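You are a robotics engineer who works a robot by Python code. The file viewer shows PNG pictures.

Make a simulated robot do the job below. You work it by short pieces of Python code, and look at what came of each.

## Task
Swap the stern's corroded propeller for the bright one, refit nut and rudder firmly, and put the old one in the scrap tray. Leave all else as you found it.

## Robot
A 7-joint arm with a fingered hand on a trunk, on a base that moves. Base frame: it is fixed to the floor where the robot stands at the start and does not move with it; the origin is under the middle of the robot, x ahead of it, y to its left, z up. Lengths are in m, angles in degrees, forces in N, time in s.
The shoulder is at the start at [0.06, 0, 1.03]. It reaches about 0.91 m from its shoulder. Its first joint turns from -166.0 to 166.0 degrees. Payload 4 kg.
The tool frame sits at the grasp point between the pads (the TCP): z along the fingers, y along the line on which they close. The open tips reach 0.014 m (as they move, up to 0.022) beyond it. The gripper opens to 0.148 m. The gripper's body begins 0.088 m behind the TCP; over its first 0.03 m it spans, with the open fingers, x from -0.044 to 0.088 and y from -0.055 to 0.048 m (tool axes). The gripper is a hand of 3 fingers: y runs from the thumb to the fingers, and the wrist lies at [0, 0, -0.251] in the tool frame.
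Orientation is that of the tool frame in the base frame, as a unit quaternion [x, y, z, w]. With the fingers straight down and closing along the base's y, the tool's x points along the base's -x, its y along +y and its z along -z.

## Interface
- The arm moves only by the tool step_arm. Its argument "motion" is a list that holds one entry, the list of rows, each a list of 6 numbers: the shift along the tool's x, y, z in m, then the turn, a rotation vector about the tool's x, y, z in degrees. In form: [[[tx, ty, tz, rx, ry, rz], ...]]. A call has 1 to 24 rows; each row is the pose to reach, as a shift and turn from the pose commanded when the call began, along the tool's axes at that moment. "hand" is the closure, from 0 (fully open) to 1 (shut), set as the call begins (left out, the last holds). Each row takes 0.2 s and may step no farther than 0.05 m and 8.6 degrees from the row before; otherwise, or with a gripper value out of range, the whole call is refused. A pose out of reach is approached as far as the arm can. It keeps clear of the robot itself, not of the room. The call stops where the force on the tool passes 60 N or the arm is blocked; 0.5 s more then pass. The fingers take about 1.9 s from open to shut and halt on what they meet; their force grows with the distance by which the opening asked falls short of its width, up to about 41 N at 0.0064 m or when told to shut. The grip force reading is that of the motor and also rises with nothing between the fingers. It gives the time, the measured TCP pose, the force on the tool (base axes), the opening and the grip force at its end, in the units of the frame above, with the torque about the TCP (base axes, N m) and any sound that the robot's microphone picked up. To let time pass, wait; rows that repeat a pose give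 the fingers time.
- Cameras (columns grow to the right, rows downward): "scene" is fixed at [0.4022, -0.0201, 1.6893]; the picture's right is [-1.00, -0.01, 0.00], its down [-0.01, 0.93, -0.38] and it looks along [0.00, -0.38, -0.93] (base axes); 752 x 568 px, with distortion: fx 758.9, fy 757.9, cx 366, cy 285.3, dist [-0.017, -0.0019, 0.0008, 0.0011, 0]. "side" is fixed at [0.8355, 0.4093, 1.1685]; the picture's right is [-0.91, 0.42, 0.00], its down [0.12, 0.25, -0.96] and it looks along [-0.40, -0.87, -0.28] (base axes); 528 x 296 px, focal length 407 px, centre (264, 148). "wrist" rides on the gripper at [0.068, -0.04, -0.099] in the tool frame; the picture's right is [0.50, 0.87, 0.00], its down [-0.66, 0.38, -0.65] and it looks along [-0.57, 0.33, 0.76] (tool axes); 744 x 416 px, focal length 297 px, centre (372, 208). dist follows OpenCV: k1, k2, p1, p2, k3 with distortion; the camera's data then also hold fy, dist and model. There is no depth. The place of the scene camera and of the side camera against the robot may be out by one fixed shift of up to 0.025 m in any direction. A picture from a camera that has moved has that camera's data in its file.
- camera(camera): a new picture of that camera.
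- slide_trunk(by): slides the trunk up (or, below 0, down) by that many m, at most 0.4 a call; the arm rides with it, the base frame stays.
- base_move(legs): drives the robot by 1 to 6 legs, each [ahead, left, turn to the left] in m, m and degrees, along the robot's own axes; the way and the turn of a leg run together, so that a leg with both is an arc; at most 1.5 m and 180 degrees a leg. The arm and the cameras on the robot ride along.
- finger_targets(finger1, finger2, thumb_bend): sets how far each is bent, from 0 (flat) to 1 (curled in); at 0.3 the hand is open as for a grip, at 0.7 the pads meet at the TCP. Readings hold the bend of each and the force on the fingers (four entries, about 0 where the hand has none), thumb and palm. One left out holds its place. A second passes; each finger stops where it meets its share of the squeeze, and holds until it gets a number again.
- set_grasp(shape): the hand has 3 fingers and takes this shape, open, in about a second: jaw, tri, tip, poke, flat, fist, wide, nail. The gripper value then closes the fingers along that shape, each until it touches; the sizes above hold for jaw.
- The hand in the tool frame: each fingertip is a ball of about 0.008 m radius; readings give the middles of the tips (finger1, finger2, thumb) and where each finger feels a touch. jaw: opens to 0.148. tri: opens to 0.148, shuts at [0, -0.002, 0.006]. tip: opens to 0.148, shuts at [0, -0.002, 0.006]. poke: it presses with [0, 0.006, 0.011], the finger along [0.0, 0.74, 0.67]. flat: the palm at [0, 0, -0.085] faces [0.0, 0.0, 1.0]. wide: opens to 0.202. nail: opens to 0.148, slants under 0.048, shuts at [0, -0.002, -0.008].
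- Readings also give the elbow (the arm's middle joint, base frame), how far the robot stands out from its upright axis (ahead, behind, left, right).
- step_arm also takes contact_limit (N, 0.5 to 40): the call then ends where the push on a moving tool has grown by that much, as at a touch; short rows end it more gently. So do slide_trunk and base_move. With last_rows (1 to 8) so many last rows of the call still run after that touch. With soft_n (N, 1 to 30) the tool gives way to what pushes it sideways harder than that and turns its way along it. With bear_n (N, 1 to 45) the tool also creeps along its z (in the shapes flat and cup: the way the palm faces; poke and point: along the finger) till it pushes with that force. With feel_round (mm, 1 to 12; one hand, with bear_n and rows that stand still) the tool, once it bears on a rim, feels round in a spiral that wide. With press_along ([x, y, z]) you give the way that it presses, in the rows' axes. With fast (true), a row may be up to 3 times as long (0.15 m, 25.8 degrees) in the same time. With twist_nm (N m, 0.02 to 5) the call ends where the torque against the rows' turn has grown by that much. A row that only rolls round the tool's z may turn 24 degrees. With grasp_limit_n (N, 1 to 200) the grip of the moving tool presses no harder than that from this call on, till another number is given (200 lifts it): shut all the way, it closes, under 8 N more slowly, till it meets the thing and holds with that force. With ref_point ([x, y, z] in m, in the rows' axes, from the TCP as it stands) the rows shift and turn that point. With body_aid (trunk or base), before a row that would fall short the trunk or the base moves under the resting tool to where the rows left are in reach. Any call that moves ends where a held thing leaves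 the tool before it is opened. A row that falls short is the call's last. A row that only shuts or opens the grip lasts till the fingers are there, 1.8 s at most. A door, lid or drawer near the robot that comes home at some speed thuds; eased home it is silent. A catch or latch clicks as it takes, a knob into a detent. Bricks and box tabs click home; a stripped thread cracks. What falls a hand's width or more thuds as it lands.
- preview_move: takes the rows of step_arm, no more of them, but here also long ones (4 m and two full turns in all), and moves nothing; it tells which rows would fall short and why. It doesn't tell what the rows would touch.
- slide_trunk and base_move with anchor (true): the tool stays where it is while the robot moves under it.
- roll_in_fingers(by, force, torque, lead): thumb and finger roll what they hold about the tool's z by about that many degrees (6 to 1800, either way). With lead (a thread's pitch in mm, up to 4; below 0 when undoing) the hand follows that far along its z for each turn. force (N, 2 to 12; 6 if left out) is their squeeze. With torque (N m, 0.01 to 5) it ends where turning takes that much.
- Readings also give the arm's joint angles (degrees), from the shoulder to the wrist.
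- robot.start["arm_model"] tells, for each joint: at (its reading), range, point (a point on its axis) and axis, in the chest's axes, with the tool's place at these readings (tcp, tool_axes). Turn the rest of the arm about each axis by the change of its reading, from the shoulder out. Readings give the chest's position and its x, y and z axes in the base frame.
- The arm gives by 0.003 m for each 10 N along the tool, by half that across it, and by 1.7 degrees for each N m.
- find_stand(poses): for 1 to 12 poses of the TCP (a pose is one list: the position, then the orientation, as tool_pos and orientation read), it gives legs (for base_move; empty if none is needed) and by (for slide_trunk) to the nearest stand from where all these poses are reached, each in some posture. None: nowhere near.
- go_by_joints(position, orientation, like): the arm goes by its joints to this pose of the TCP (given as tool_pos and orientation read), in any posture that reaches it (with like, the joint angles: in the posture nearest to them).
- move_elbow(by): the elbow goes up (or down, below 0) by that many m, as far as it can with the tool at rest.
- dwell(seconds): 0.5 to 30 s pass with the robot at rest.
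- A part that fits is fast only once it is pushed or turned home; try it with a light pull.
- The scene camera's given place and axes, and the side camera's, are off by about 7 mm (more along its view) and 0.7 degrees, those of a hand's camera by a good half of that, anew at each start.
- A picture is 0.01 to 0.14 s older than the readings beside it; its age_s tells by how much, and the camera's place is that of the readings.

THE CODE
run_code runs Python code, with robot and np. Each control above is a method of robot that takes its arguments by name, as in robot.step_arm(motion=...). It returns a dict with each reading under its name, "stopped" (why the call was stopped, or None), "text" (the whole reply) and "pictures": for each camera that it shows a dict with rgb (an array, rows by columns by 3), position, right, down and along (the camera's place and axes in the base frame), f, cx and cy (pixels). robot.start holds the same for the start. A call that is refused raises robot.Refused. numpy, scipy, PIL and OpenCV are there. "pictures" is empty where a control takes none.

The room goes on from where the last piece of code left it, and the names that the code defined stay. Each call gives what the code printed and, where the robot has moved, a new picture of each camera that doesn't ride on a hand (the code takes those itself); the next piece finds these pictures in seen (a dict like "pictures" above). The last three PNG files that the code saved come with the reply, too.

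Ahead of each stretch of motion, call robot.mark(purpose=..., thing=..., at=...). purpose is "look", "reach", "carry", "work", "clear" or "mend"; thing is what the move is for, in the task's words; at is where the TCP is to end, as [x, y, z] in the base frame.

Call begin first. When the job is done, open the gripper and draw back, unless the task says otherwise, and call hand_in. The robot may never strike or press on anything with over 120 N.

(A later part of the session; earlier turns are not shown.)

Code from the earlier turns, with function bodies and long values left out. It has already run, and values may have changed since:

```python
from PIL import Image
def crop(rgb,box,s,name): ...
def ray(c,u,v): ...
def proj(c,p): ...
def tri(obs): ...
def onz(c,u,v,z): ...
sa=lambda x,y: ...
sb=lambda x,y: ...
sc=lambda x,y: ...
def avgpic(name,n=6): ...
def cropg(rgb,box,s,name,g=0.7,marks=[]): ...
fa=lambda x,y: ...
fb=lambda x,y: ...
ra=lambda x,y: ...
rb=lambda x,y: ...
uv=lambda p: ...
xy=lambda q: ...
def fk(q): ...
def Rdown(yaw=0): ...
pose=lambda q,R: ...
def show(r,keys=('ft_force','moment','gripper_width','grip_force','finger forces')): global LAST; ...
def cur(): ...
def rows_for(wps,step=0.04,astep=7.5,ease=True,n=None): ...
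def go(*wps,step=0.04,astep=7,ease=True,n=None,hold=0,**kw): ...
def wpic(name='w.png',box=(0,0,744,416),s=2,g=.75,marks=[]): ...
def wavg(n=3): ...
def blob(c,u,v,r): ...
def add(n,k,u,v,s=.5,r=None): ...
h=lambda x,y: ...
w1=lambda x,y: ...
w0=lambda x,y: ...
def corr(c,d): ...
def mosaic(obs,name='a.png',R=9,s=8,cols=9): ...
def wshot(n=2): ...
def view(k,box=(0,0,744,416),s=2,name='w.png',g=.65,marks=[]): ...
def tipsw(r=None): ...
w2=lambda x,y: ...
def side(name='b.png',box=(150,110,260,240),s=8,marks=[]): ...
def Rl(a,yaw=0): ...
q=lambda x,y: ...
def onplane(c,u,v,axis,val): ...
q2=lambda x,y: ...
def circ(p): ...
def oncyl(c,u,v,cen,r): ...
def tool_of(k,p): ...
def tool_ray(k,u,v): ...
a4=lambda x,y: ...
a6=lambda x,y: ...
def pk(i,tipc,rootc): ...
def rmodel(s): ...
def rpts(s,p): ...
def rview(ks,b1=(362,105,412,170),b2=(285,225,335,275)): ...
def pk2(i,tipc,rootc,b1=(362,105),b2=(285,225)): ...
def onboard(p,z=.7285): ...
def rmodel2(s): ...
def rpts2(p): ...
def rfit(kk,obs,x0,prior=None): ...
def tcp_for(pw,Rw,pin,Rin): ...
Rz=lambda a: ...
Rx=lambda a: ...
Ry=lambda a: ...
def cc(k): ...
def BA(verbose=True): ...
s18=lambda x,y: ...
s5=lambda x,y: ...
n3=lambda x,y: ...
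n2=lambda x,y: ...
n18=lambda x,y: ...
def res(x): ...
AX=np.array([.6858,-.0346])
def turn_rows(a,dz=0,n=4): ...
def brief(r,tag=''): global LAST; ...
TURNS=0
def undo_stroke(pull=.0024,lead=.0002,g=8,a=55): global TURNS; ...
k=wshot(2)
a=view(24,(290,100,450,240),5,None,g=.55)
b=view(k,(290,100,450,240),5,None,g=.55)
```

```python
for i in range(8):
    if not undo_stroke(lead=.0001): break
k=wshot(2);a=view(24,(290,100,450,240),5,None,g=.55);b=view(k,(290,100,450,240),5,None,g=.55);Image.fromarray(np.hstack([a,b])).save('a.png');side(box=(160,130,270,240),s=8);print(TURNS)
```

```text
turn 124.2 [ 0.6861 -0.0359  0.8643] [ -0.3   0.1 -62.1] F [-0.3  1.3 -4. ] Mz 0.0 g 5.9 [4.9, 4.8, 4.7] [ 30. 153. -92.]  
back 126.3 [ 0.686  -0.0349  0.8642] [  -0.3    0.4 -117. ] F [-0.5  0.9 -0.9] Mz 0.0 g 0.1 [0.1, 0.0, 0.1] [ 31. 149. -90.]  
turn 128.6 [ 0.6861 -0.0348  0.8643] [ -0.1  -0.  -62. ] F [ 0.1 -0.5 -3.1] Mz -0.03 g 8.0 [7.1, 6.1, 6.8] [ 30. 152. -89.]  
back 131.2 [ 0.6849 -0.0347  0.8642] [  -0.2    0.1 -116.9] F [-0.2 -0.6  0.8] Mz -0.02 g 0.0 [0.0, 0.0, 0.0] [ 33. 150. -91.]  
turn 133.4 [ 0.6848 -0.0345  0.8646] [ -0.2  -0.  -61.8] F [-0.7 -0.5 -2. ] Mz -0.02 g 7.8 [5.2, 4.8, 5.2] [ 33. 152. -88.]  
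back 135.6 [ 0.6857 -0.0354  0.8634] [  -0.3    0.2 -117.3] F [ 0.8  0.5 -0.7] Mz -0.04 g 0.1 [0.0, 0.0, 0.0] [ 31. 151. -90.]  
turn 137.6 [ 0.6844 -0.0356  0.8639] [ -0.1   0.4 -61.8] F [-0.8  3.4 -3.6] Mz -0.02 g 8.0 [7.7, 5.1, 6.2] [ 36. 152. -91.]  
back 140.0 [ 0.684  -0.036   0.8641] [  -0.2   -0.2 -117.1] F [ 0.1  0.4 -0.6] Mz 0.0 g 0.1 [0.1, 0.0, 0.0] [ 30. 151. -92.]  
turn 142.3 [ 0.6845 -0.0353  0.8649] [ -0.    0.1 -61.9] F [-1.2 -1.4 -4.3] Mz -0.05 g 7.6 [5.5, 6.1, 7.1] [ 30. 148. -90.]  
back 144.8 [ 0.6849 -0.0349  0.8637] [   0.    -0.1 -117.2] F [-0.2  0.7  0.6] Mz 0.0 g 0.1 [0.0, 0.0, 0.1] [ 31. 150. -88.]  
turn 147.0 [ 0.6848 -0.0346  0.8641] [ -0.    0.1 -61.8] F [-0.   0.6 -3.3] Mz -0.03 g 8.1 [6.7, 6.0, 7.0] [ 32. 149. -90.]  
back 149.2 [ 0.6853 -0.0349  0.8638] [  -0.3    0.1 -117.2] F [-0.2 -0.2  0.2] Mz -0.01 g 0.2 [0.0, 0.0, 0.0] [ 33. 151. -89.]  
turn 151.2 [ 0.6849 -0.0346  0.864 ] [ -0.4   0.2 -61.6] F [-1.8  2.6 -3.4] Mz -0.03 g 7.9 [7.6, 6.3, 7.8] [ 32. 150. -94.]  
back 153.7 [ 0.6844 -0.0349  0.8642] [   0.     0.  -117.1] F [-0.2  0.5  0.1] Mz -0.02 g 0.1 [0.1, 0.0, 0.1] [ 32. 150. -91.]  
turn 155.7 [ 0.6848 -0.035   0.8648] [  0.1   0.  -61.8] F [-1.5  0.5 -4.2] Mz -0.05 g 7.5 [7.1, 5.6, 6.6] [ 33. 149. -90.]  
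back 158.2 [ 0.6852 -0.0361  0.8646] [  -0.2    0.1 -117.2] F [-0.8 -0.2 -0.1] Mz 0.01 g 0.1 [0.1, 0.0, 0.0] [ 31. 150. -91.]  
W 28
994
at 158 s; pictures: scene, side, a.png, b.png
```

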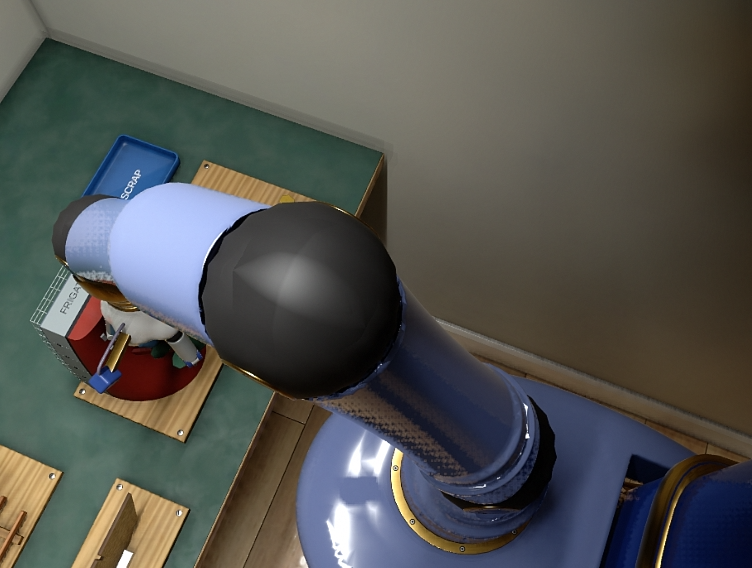

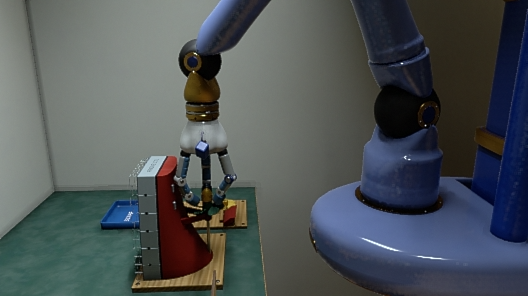

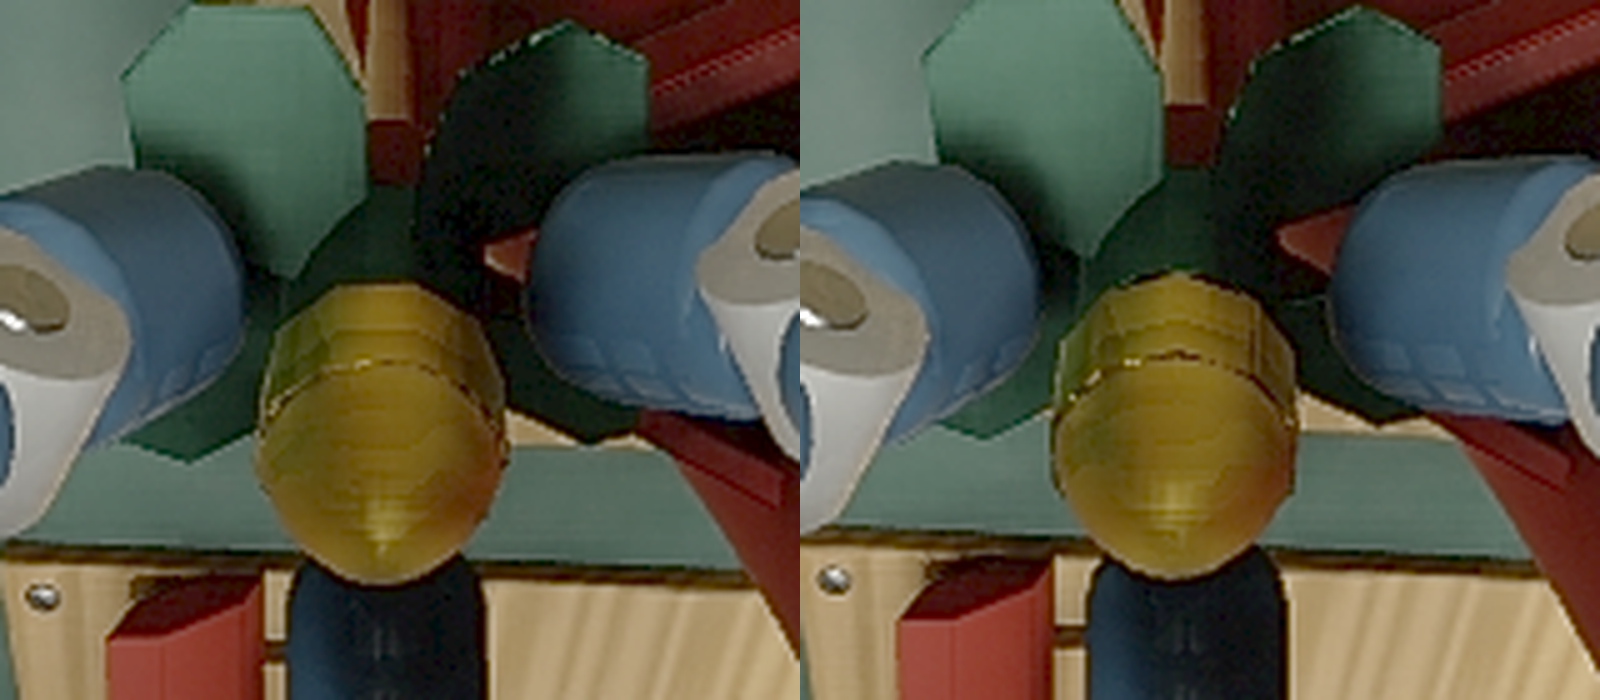

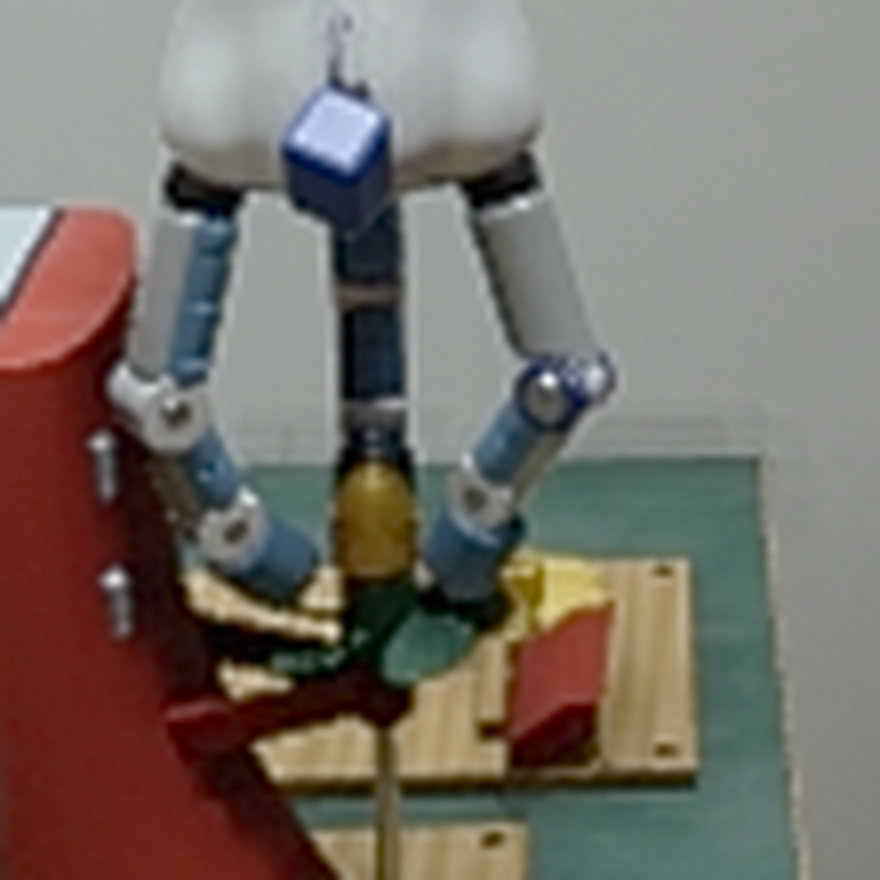

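```python
for i in range(10):
    if not undo_stroke(lead=.00012): break
k=wshot(2);a=view(24,(290,100,450,240),5,None,g=.55);b=view(k,(290,100,450,240),5,None,g=.55);Image.fromarray(np.hstack([a,b])).save('a.png');side(box=(160,130,270,240),s=8);print(TURNS)
```

```text
turn 159.9 [ 0.6853 -0.0339  0.8654] [ -0.5   0.  -62. ] F [-0.8  1.  -4.3] Mz -0.01 g 7.8 [6.1, 7.1, 8.7] [ 30. 146. -90.]  
back 162.4 [ 0.6847 -0.0357  0.8648] [  -0.2    0.2 -117.3] F [-0.4 -0.3  0. ] Mz -0.02 g 0.0 [0.0, 0.0, 0.1] [ 29. 147. -90.]  
turn 164.7 [ 0.6848 -0.0355  0.8643] [ -0.1  -0.  -61.9] F [ 0.2  0.8 -2.7] Mz -0.06 g 7.9 [6.7, 6.8, 6.0] [ 28. 154. -88.]  
back 166.7 [ 0.6849 -0.0351  0.8645] [  -0.2    0.1 -116.9] F [ 0.2 -1.  -0.2] Mz 0.04 g 0.1 [0.0, 0.0, 0.0] [ 29. 149. -92.]  
turn 168.7 [ 0.6865 -0.0343  0.8664] [  0.1   0.3 -61.7] F [-0.4  1.1 -3.2] Mz -0.05 g 7.7 [6.5, 7.1, 6.8] [ 28. 144. -88.]  
back 170.8 [ 0.6838 -0.0365  0.865 ] [  -0.3    0.1 -117.2] F [-0.6 -0.4 -0.5] Mz -0.01 g 0.0 [0.0, 0.0, 0.1] [ 29. 150. -91.]  
turn 172.8 [ 0.687  -0.0348  0.8652] [ -0.1   0.5 -61.8] F [-0.8 -0.5 -2.1] Mz -0.04 g 8.7 [6.4, 6.0, 6.6] [ 33. 150. -90.]  
back 174.9 [ 0.6863 -0.0362  0.8643] [  -0.3    0.4 -117.1] F [-0.2  0.3  0.4] Mz -0.03 g 0.1 [0.0, 0.0, 0.1] [ 32. 151. -90.]  
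turn 176.8 [ 0.6861 -0.0344  0.8645] [ -0.    0.1 -61.8] F [-2.3 -0.6 -3.2] Mz -0.03 g 8.4 [6.1, 5.9, 8.9] [ 31. 152. -92.]  
back 179.3 [ 0.6864 -0.0348  0.8641] [  -0.2    0.2 -117. ] F [0.9 0.  0.5] Mz 0.03 g 0.1 [0.1, 0.1, 0.0] [ 31. 150. -90.]  
turn 181.5 [ 0.6864 -0.0344  0.865 ] [ -0.3   0.3 -61.7] F [-1.4 -0.2 -6. ] Mz -0.05 g 8.2 [6.7, 5.8, 6.3] [ 30. 151. -91.]  
back 184.0 [ 0.686  -0.035   0.8648] [  -0.1    0.3 -117.2] F [-0.4 -0.4 -0.5] Mz 0.0 g 0.2 [0.0, 0.1, 0.1] [ 30. 152. -90.]  
turn 186.0 [ 0.6861 -0.0344  0.865 ] [ -0.1   0.1 -61.7] F [-2.1 -0.8 -3. ] Mz 0.01 g 8.8 [6.9, 5.9, 8.9] [ 32. 150. -87.]  
back 188.6 [ 0.6864 -0.0341  0.8646] [  -0.2    0.4 -117. ] F [-0.8 -0.2  0.4] Mz 0.04 g 0.0 [0.0, 0.0, 0.0] [ 29. 149. -90.]  
turn 190.5 [ 0.686  -0.0346  0.865 ] [ -0.3   0.3 -61.7] F [-0.6  2.3 -3.7] Mz -0.02 g 7.6 [6.7, 5.8, 5.5] [ 29. 149. -91.]  
back 192.8 [ 0.685  -0.035   0.8635] [  -0.1   -0.  -117.3] F [0.1 0.4 0.3] Mz 0.03 g 0.0 [0.0, 0.0, 0.0] [ 30. 150. -93.]  
turn 194.8 [ 0.6855 -0.0351  0.8677] [  0.1  -0.1 -62. ] F [-0.6 -0.6  0.4] Mz 0.02 g 5.3 [5.9, 4.1, 5.5] [ 34. 150. -90.]  
W 29
1489
at 195 s; pictures: scene, side, a.png, b.png
```

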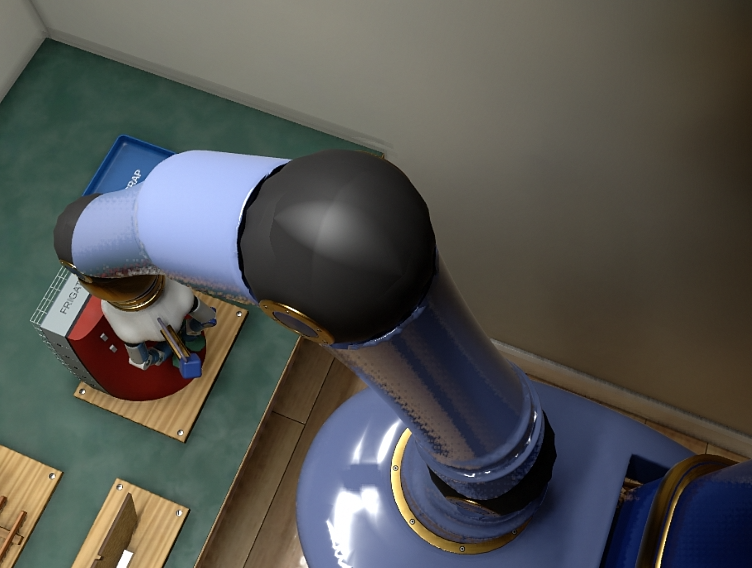

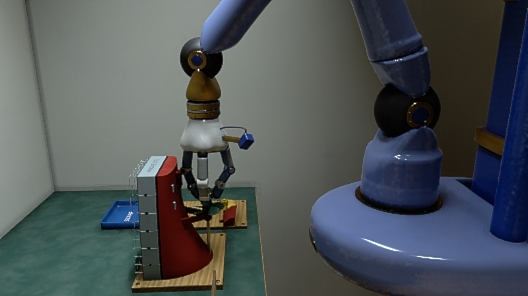

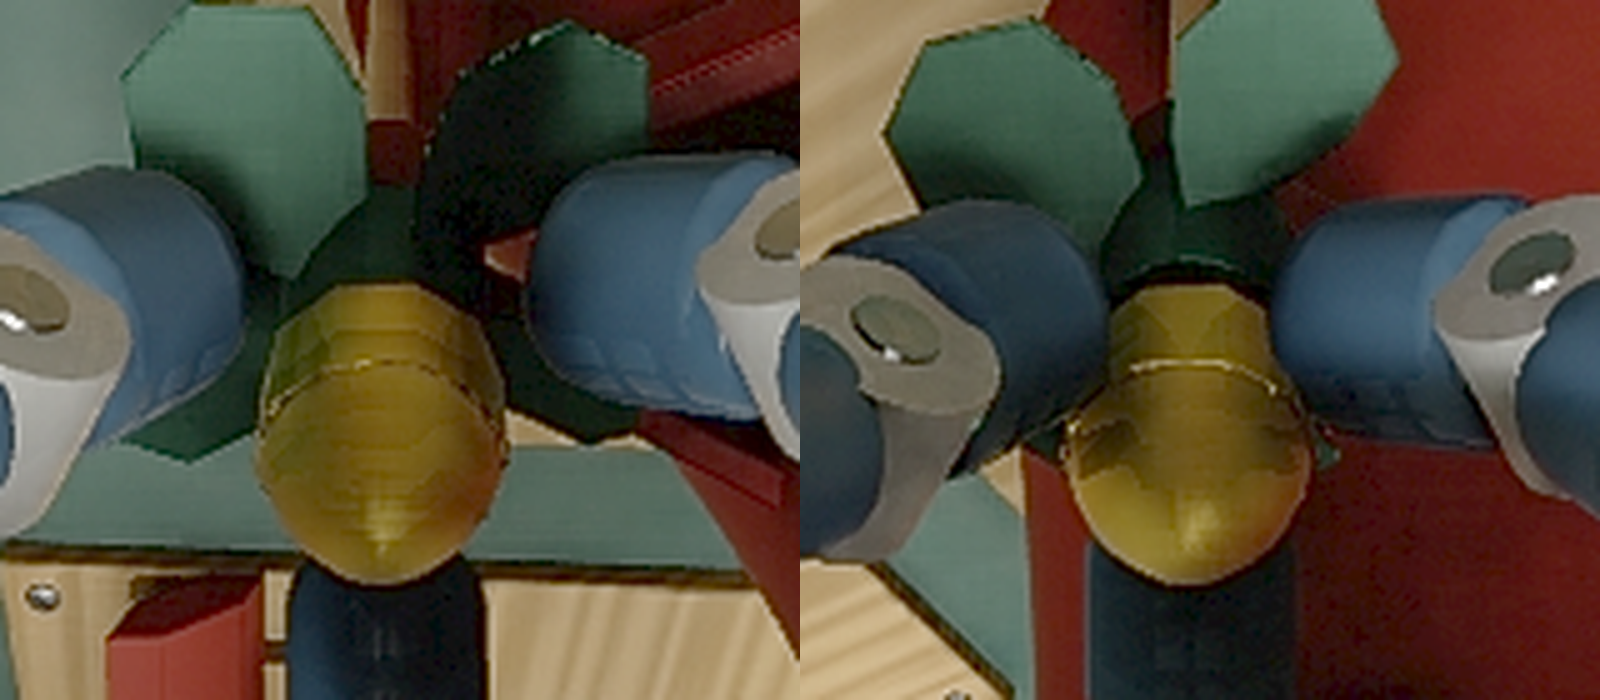

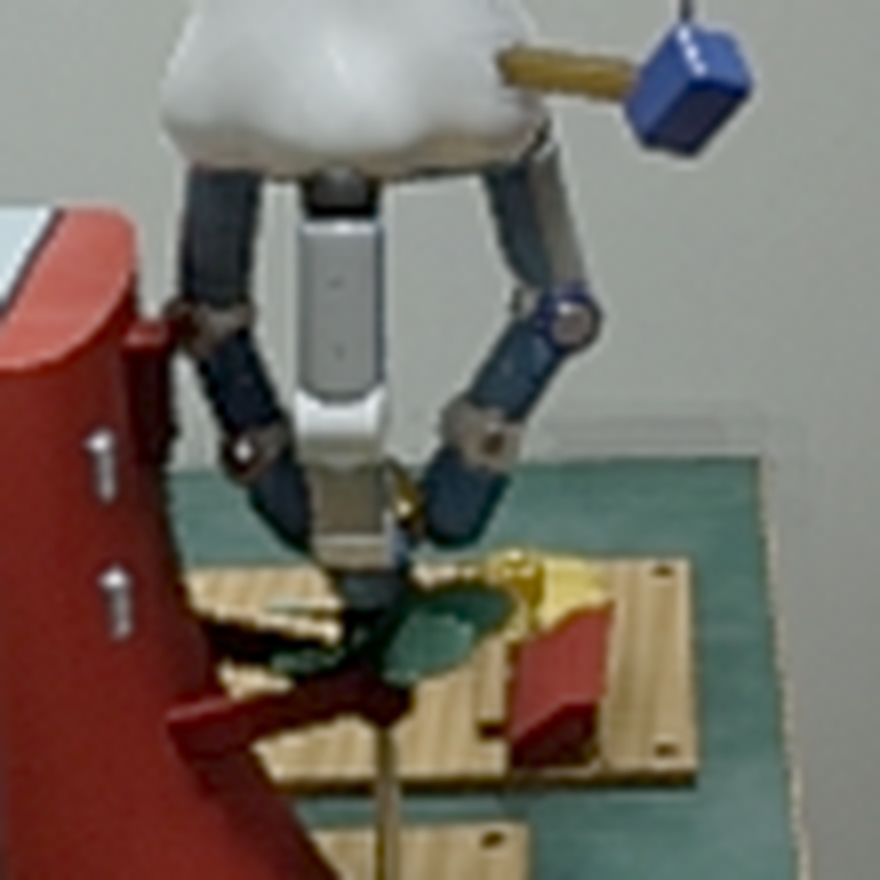

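```python
NUTFREE=cur();knutfree=k
robot.mark(purpose='carry',thing='nut',at=list(xy([.74,-.228,.741])))
r=brief(robot.step_arm(motion=[[[0,0,-.005*(i+1),0,0,0] for i in range(4)]],contact_limit=4),'lift')
k=wshot(2);view(k,(290,60,450,240),5,'a.png',g=.55);side(box=(160,130,270,240),s=8);
```

```text
lift 196.1 [ 0.6861 -0.0352  0.8869] [  0.1   0.  -62.2] F [-0.5 -0.6 -0.8] Mz 0.01 g 5.5 [5.8, 4.0, 5.3] [ 34. 150. -91.]  
W 30
at 196 s; pictures: scene, side, a.png, b.png
```

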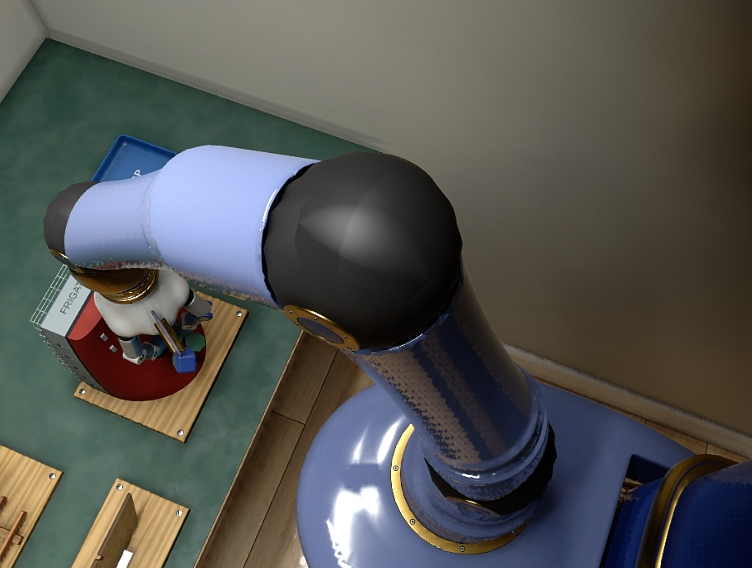

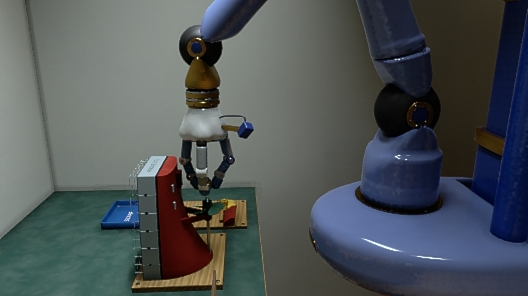

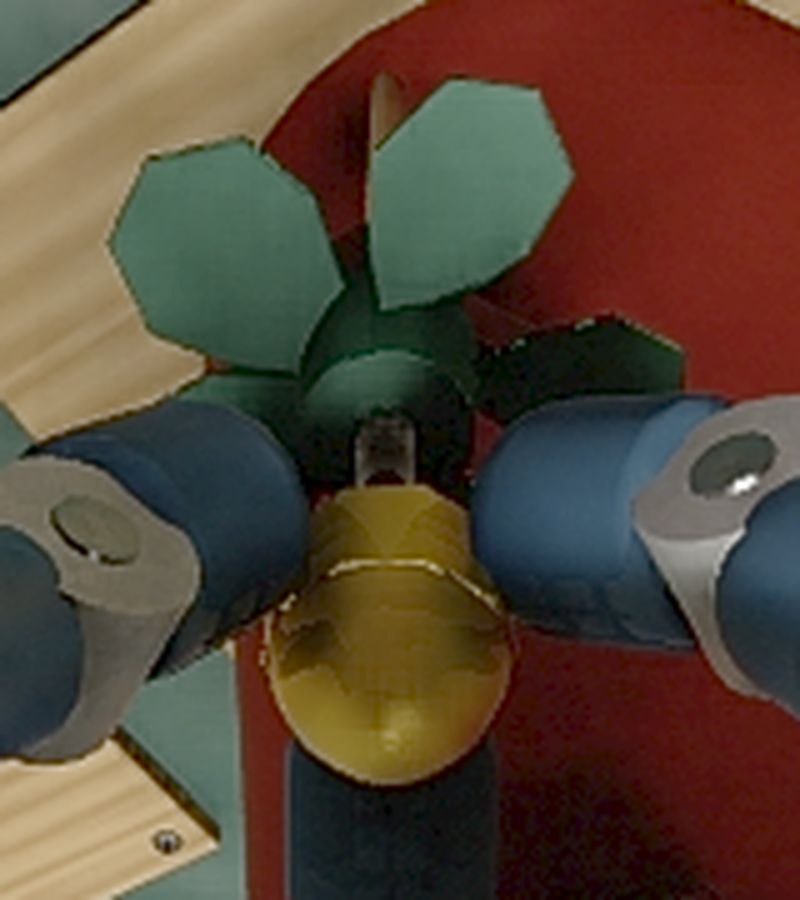

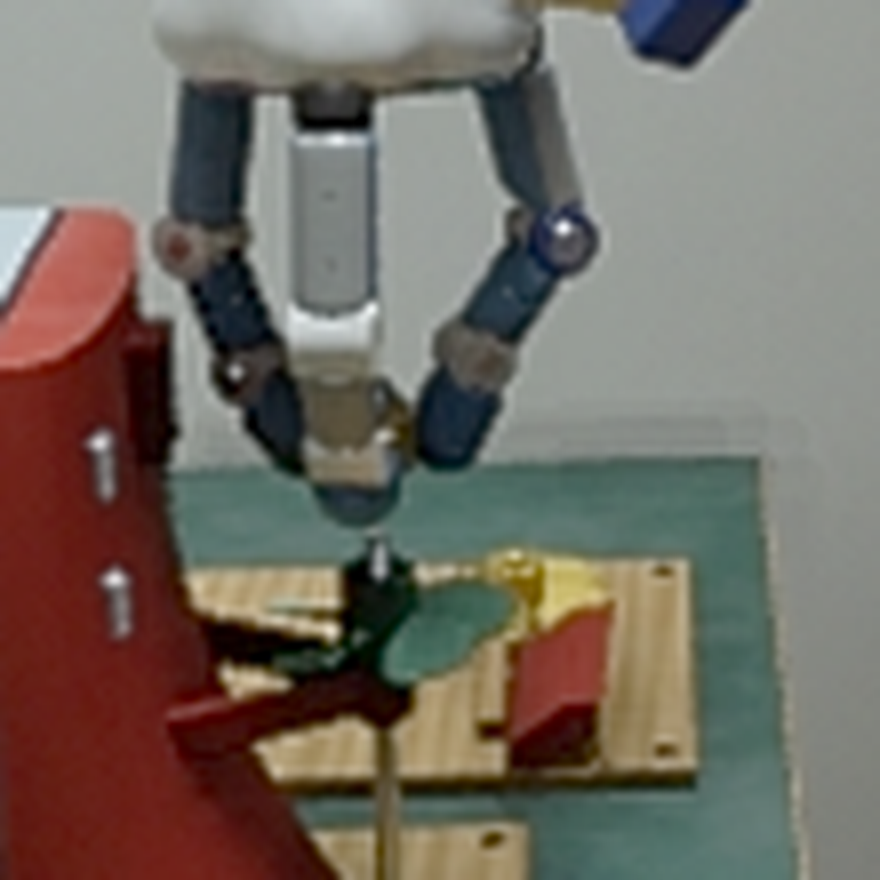

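```python
RC=Rdown(-62)
r=go(([.680,-.08,.893],RC),([.69,-.16,.875],RC),([.73,-.22,.80],RC),([.74,-.228,.754],RC),step=.035)
r=go(([.74,-.228,.734],RC),step=.003,ease=False,contact_limit=2.5);print(r['fingertips'],r.get('touch'))
k=wshot(2);view(k,(230,60,510,320),4,'a.png',g=.55);
```

```text
t 198.8 uvz [ 0.7388 -0.2288  0.7552] rot [ -0.3   0.4 -61.7] F [ 0.5  0.6 -0.9] M [ 0.01 -0.01  0.  ] w 0.0181 g 7.8 [8.4, 5.9, 0.0, 0.1, 7.0, 0.1] stop: None
t 200.7 uvz [ 0.7409 -0.2281  0.7425] rot [  0.   -0.1 -61.7] F [ 1.  -0.6  1.2] M [-0.02 -0.01 -0.01] w 0.0181 g 8.0 [9.7, 6.1, 0.0, 0.1, 6.8, 0.0] stop: stopped in row 7: the force on the tool changed by as much as was asked; the commanded pose now lies on the row's line, as far along as the tool got
[[0.0123, 0.0098, 0.0066], [-0.0144, 0.0092, 0.0052], [-0.0005, -0.0159, 0.0052]] [[0.0105, 0.0061, 0.0064], [-0.0096, 0.0061, 0.0048], [0.0014, -0.0101, 0.0046]]
W 31
at 201 s; pictures: scene, side, a.png
```

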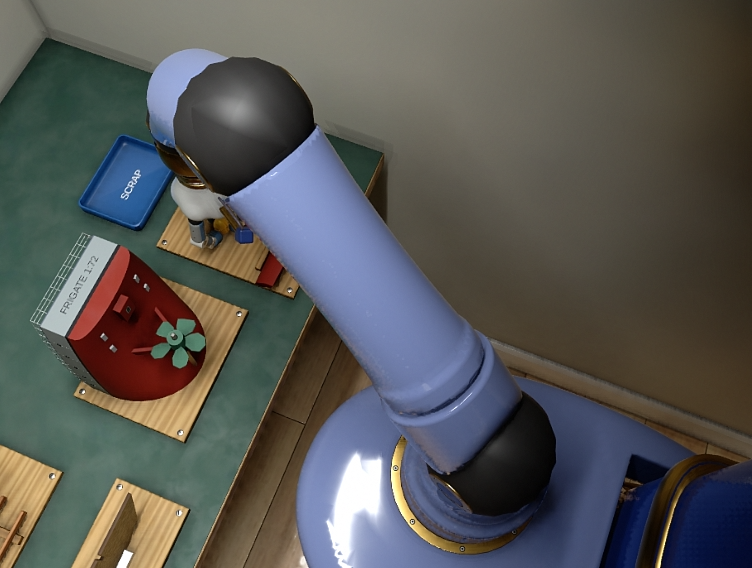

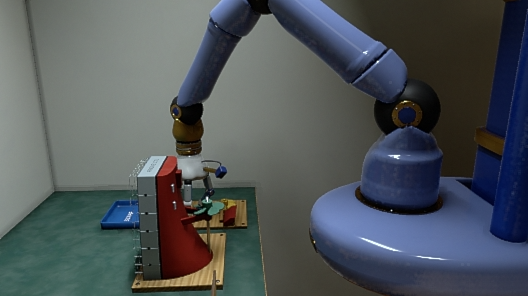

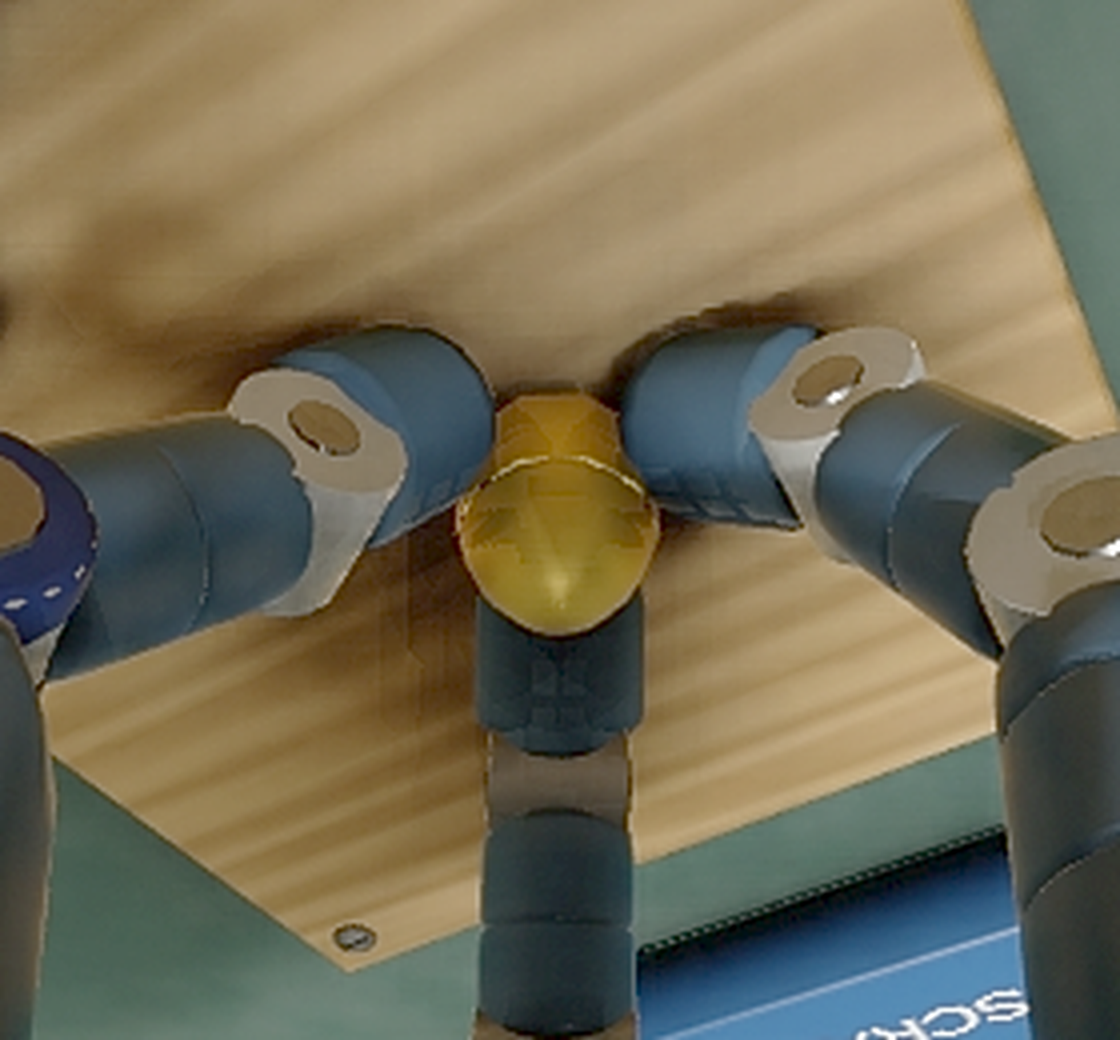

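```python
NUTPARK=cur()
robot.mark(purpose='clear',thing='nut',at=list(xy(NUTPARK[0]+[0,0,.05])))
r=show(robot.step_arm(motion=[[[0,0,-.0004,0,0,0]]*3],hand=0.80));print(r['fingertips'])
k=wshot(2);view(k,(230,60,510,320),4,'a.png',g=.55);
```

```text
t 202.6 uvz [ 0.7406 -0.2278  0.7434] rot [  0.   -0.1 -61.7] F [ 0.2 -0.   0.3] M [ 0.04  0.01 -0.02] w 0.0302 g 0.0 [0.1, 0.1, 0.1, 0.1, 0.0, 0.0] stop: None
[[0.0189, 0.0122, 0.0063], [-0.0191, 0.0116, 0.0057], [-0.0006, -0.0211, 0.0052]]
W 32
at 203 s; pictures: scene, side, a.png
```

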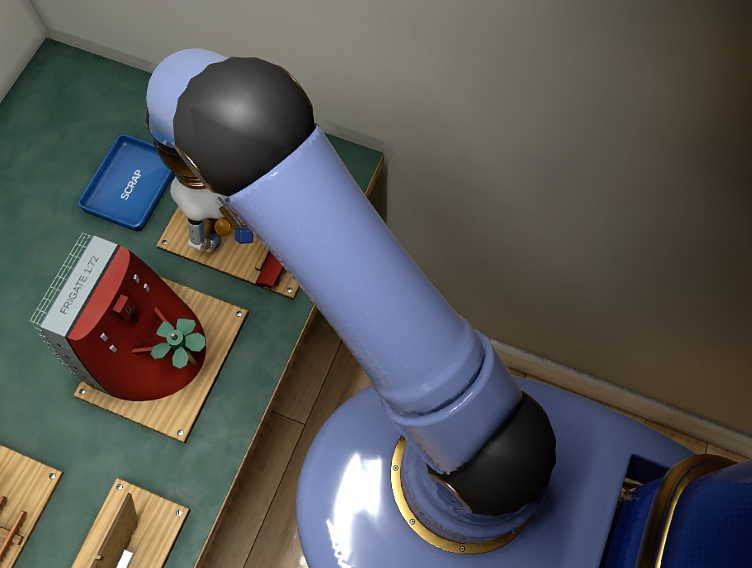

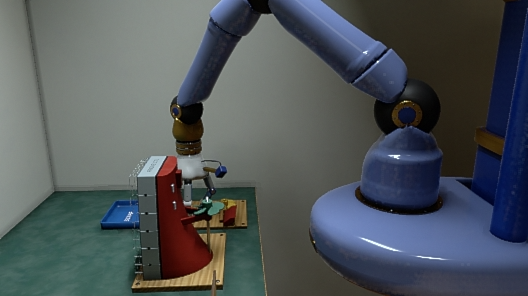

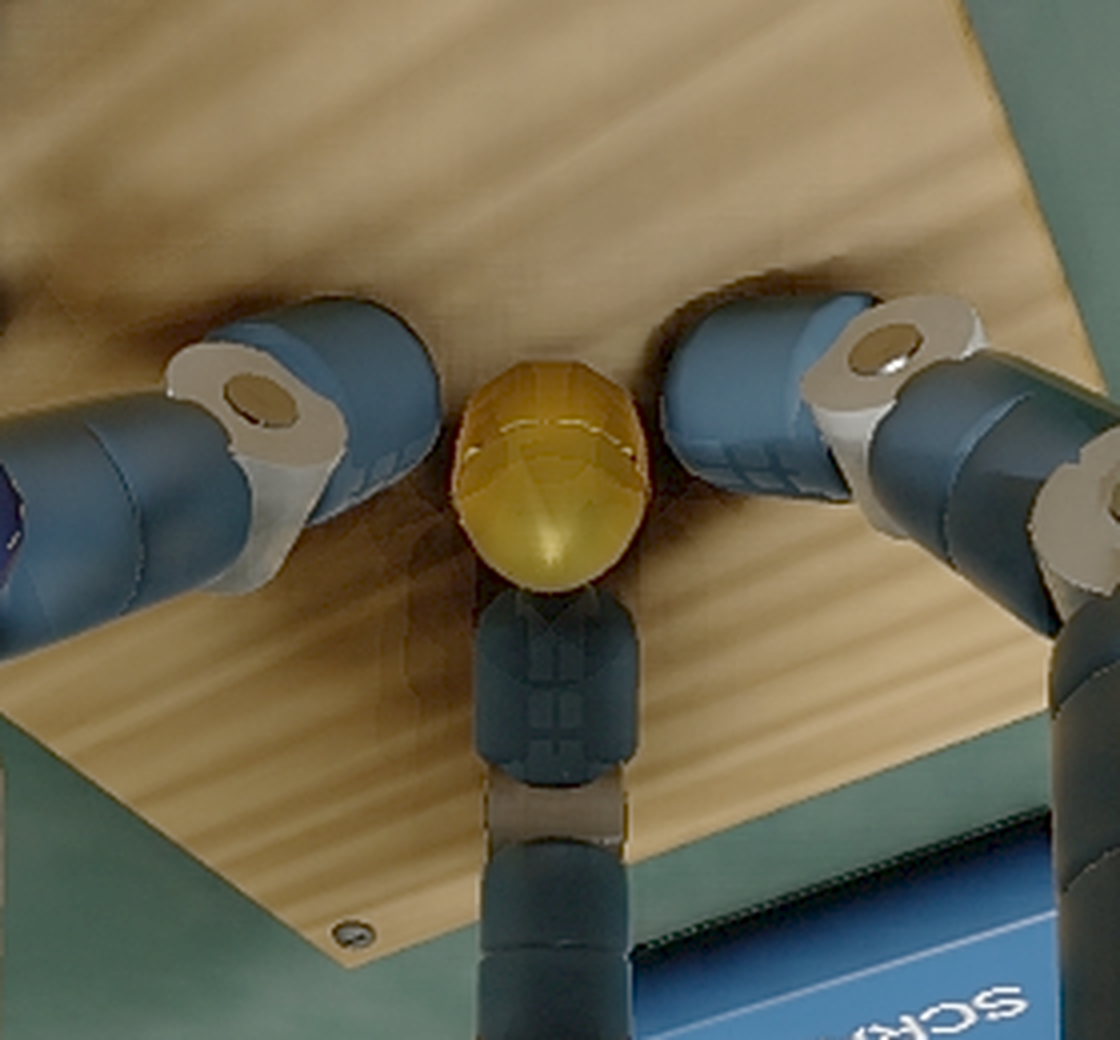

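```python
knutpark=k
g18=lambda x,y:(290+x/6-.5,50+y/6-.5);g21=a6
BL=[(18,0,[g18(*p) for p in [(408,343),(327,193),(360,88),(450,49),(540,110),(542,212),(497,305)]]),
(18,-72,[g18(*p) for p in [(535,348),(650,228),(750,228),(789,298),(743,385),(650,407)]]+[None]),
(18,72,[None]+[g18(*p) for p in [(220,470),(143,408),(138,315),(215,247),(305,265),(380,338)]]),
(21,0,[g21(*p) for p in [(478,340),(360,270),(348,202),(393,137),(487,138),(527,200),(528,280)]])]
verts=[]
for j in range(7):
    A=np.zeros((3,3));b=np.zeros(3);rs=[]
    for kk,ang,L in BL:
        if L[j] is None: continue
        o,d=ray(cc(kk),*L[j]);o=uv(o)-[*AX,0];d=uv(d);Rr=Rz(-ang);o=Rr@o;d=Rr@d
        M=np.eye(3)-np.outer(d,d);A+=M;b+=M@o;rs.append((o,M))
    p=np.linalg.solve(A,b);verts.append(p)
    print(j,'r %.4f ang %.1f z %.4f'%(np.hypot(*p[:2]),np.degrees(np.arctan2(p[1],p[0])),p[2]),[round(float(np.linalg.norm(M@(p-o)))*1000,1) for o,M in rs])
verts=np.array(verts)
view(30,(340,115,400,170),14,'a.png',g=.45);
```

```text
0 r 0.0104 ang 150.5 z 0.8428 [0.3, 0.5, 0.2]
1 r 0.0258 ang 149.2 z 0.8414 [0.4, 0.4, 0.5, 0.5]
2 r 0.0323 ang 136.4 z 0.8407 [0.4, 0.9, 0.5, 0.9]
3 r 0.0336 ang 121.6 z 0.8385 [0.3, 0.5, 0.6, 0.7]
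4 r 0.0286 ang 105.1 z 0.8362 [0.4, 0.2, 0.2, 0.5]
5 r 0.0198 ang 97.6 z 0.8346 [0.4, 0.3, 0.5, 0.5]
6 r 0.0104 ang 101.9 z 0.8363 [0.3, 0.5, 0.8]
at 203 s; pictures: a.png
```

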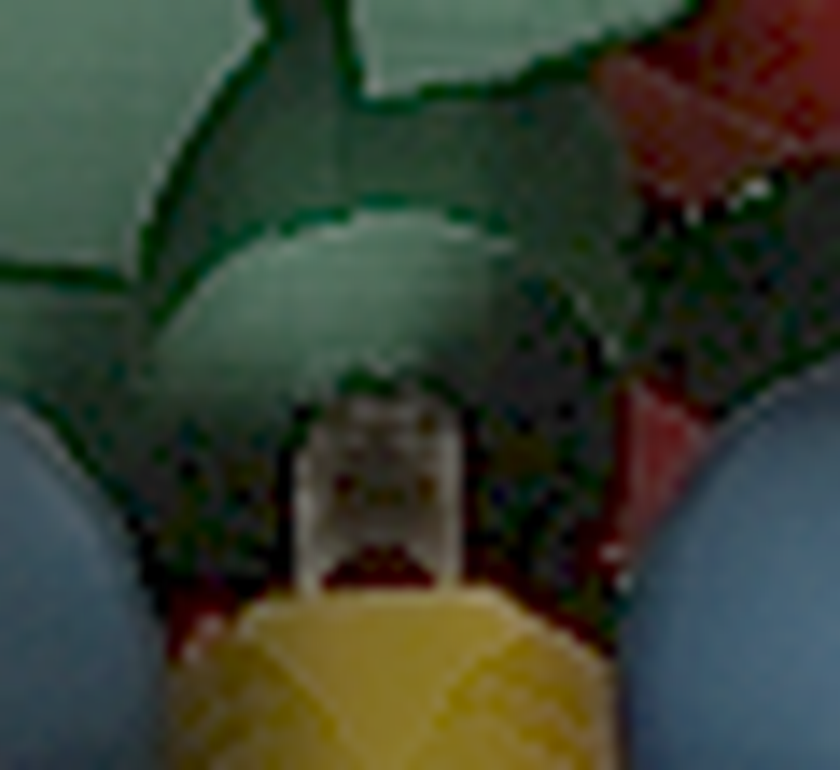

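```python
p,R=cur()
RO=Rdown(-84)
robot.mark(purpose='reach',thing='corroded propeller',at=list(xy([*AX,.855])))
r=go((p+[0,0,.032],R),([.715,-.20,.835],Rdown(-68)),([.683,-.13,.888],Rdown(-78)),([AX[0],AX[1]-.012,.888],RO),([AX[0],AX[1],.869],RO),step=.03)
k=wshot(2);view(k,(230,60,510,320),4,'b.png',g=.55,marks=[[*AX,.849],[*AX,.858]]);
```

```text
t 205.7 uvz [ 0.6889 -0.0346  0.8688] rot [ -0.1  -0.1 -84.2] F [-0.5 -0.1 -0.3] M [-0.04  0.02  0.02] w 0.0301 g 0.1 [0.0, 0.1, 0.0, 0.0, 0.0, 0.0] stop: None
W 33
at 206 s; pictures: scene, side, b.png
```

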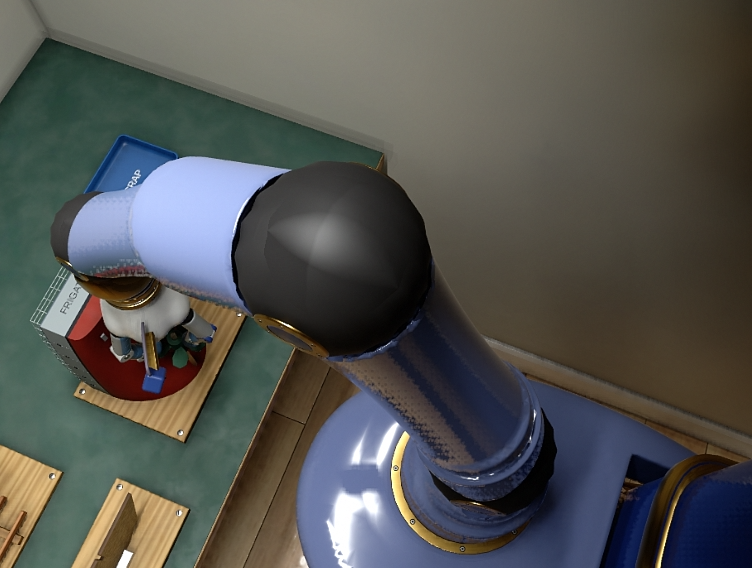

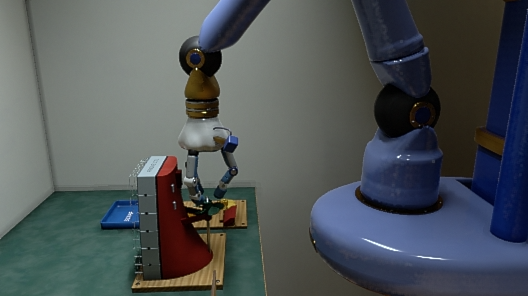

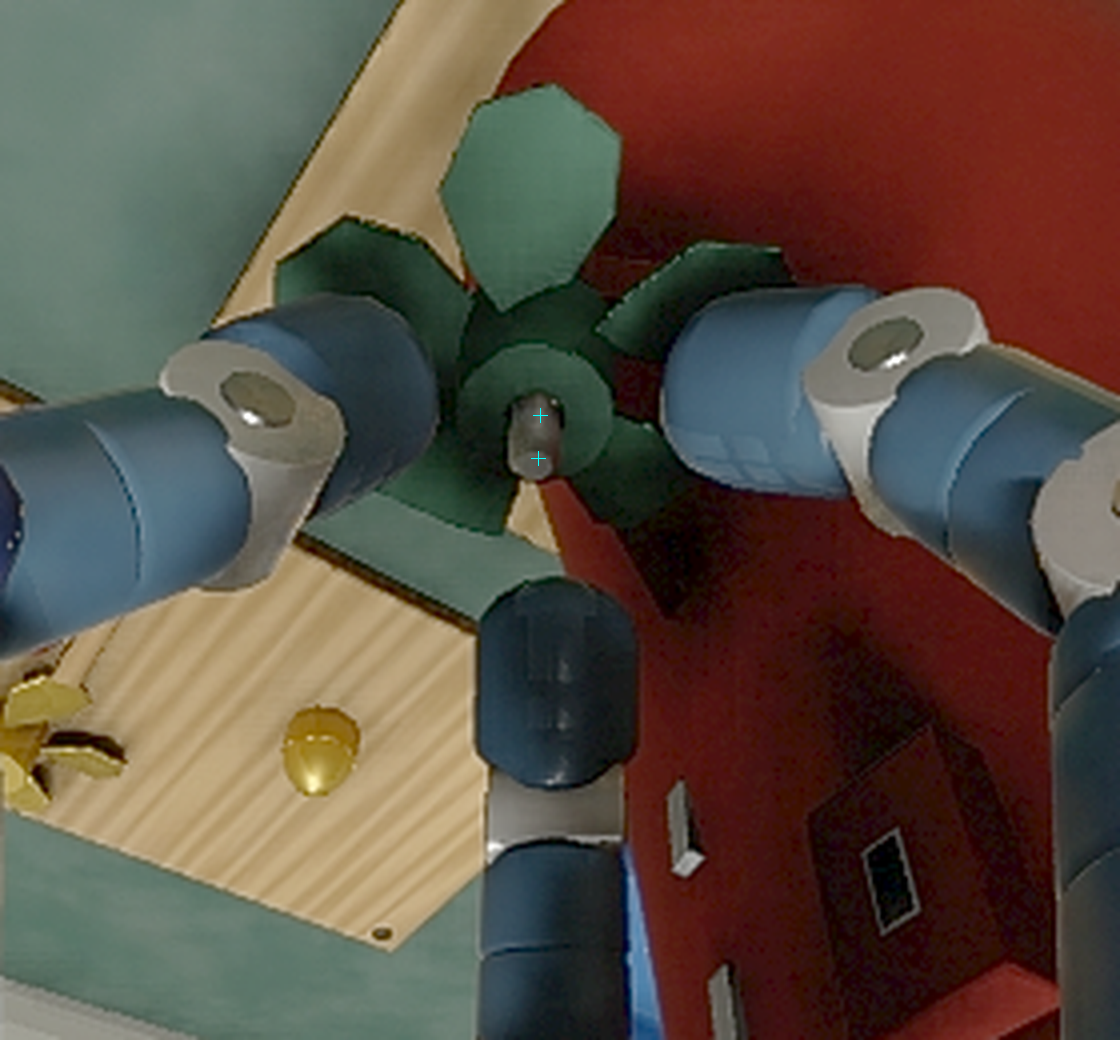

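```python
e1=uv(onz(cc(k),*a6(536,411),.849));e2=uv(onz(cc(k),*a6(535,457),.858));print(e1,e2)
t=(e1+e2)[:2]/2
r=go(([*t,.862],RO),([*t,.849],RO),step=.003,ease=False,contact_limit=3,hand=0.82);print(r['fingertips'],r.get('touch'))
k=wshot(2);view(k,(290,100,450,240),6,'a.png',g=.5);side(box=(180,170,240,230),s=14);
```

```text
[ 0.685  -0.0343  0.849 ] [ 0.6853 -0.0347  0.858 ]
t 207.3 uvz [ 0.6832 -0.0334  0.8564] rot [  0.   -0.2 -84.2] F [0.4 0.8 0.6] M [ 0.01 -0.02 -0.01] w 0.0275 g 0.1 [1.1, 0.1, 0.0, 0.0, 0.0, 0.1] stop: stopped in row 6: the force on the tool changed by as much as was asked; the commanded pose now lies on the row's line, as far along as the tool got
[[0.0182, 0.0097, 0.0059], [-0.0182, 0.0115, 0.0055], [0.0002, -0.0212, 0.0064]] [[0.0177, 0.0074, 0.0155], None, None]
W 34
at 207 s; pictures: scene, side, a.png, b.png
```

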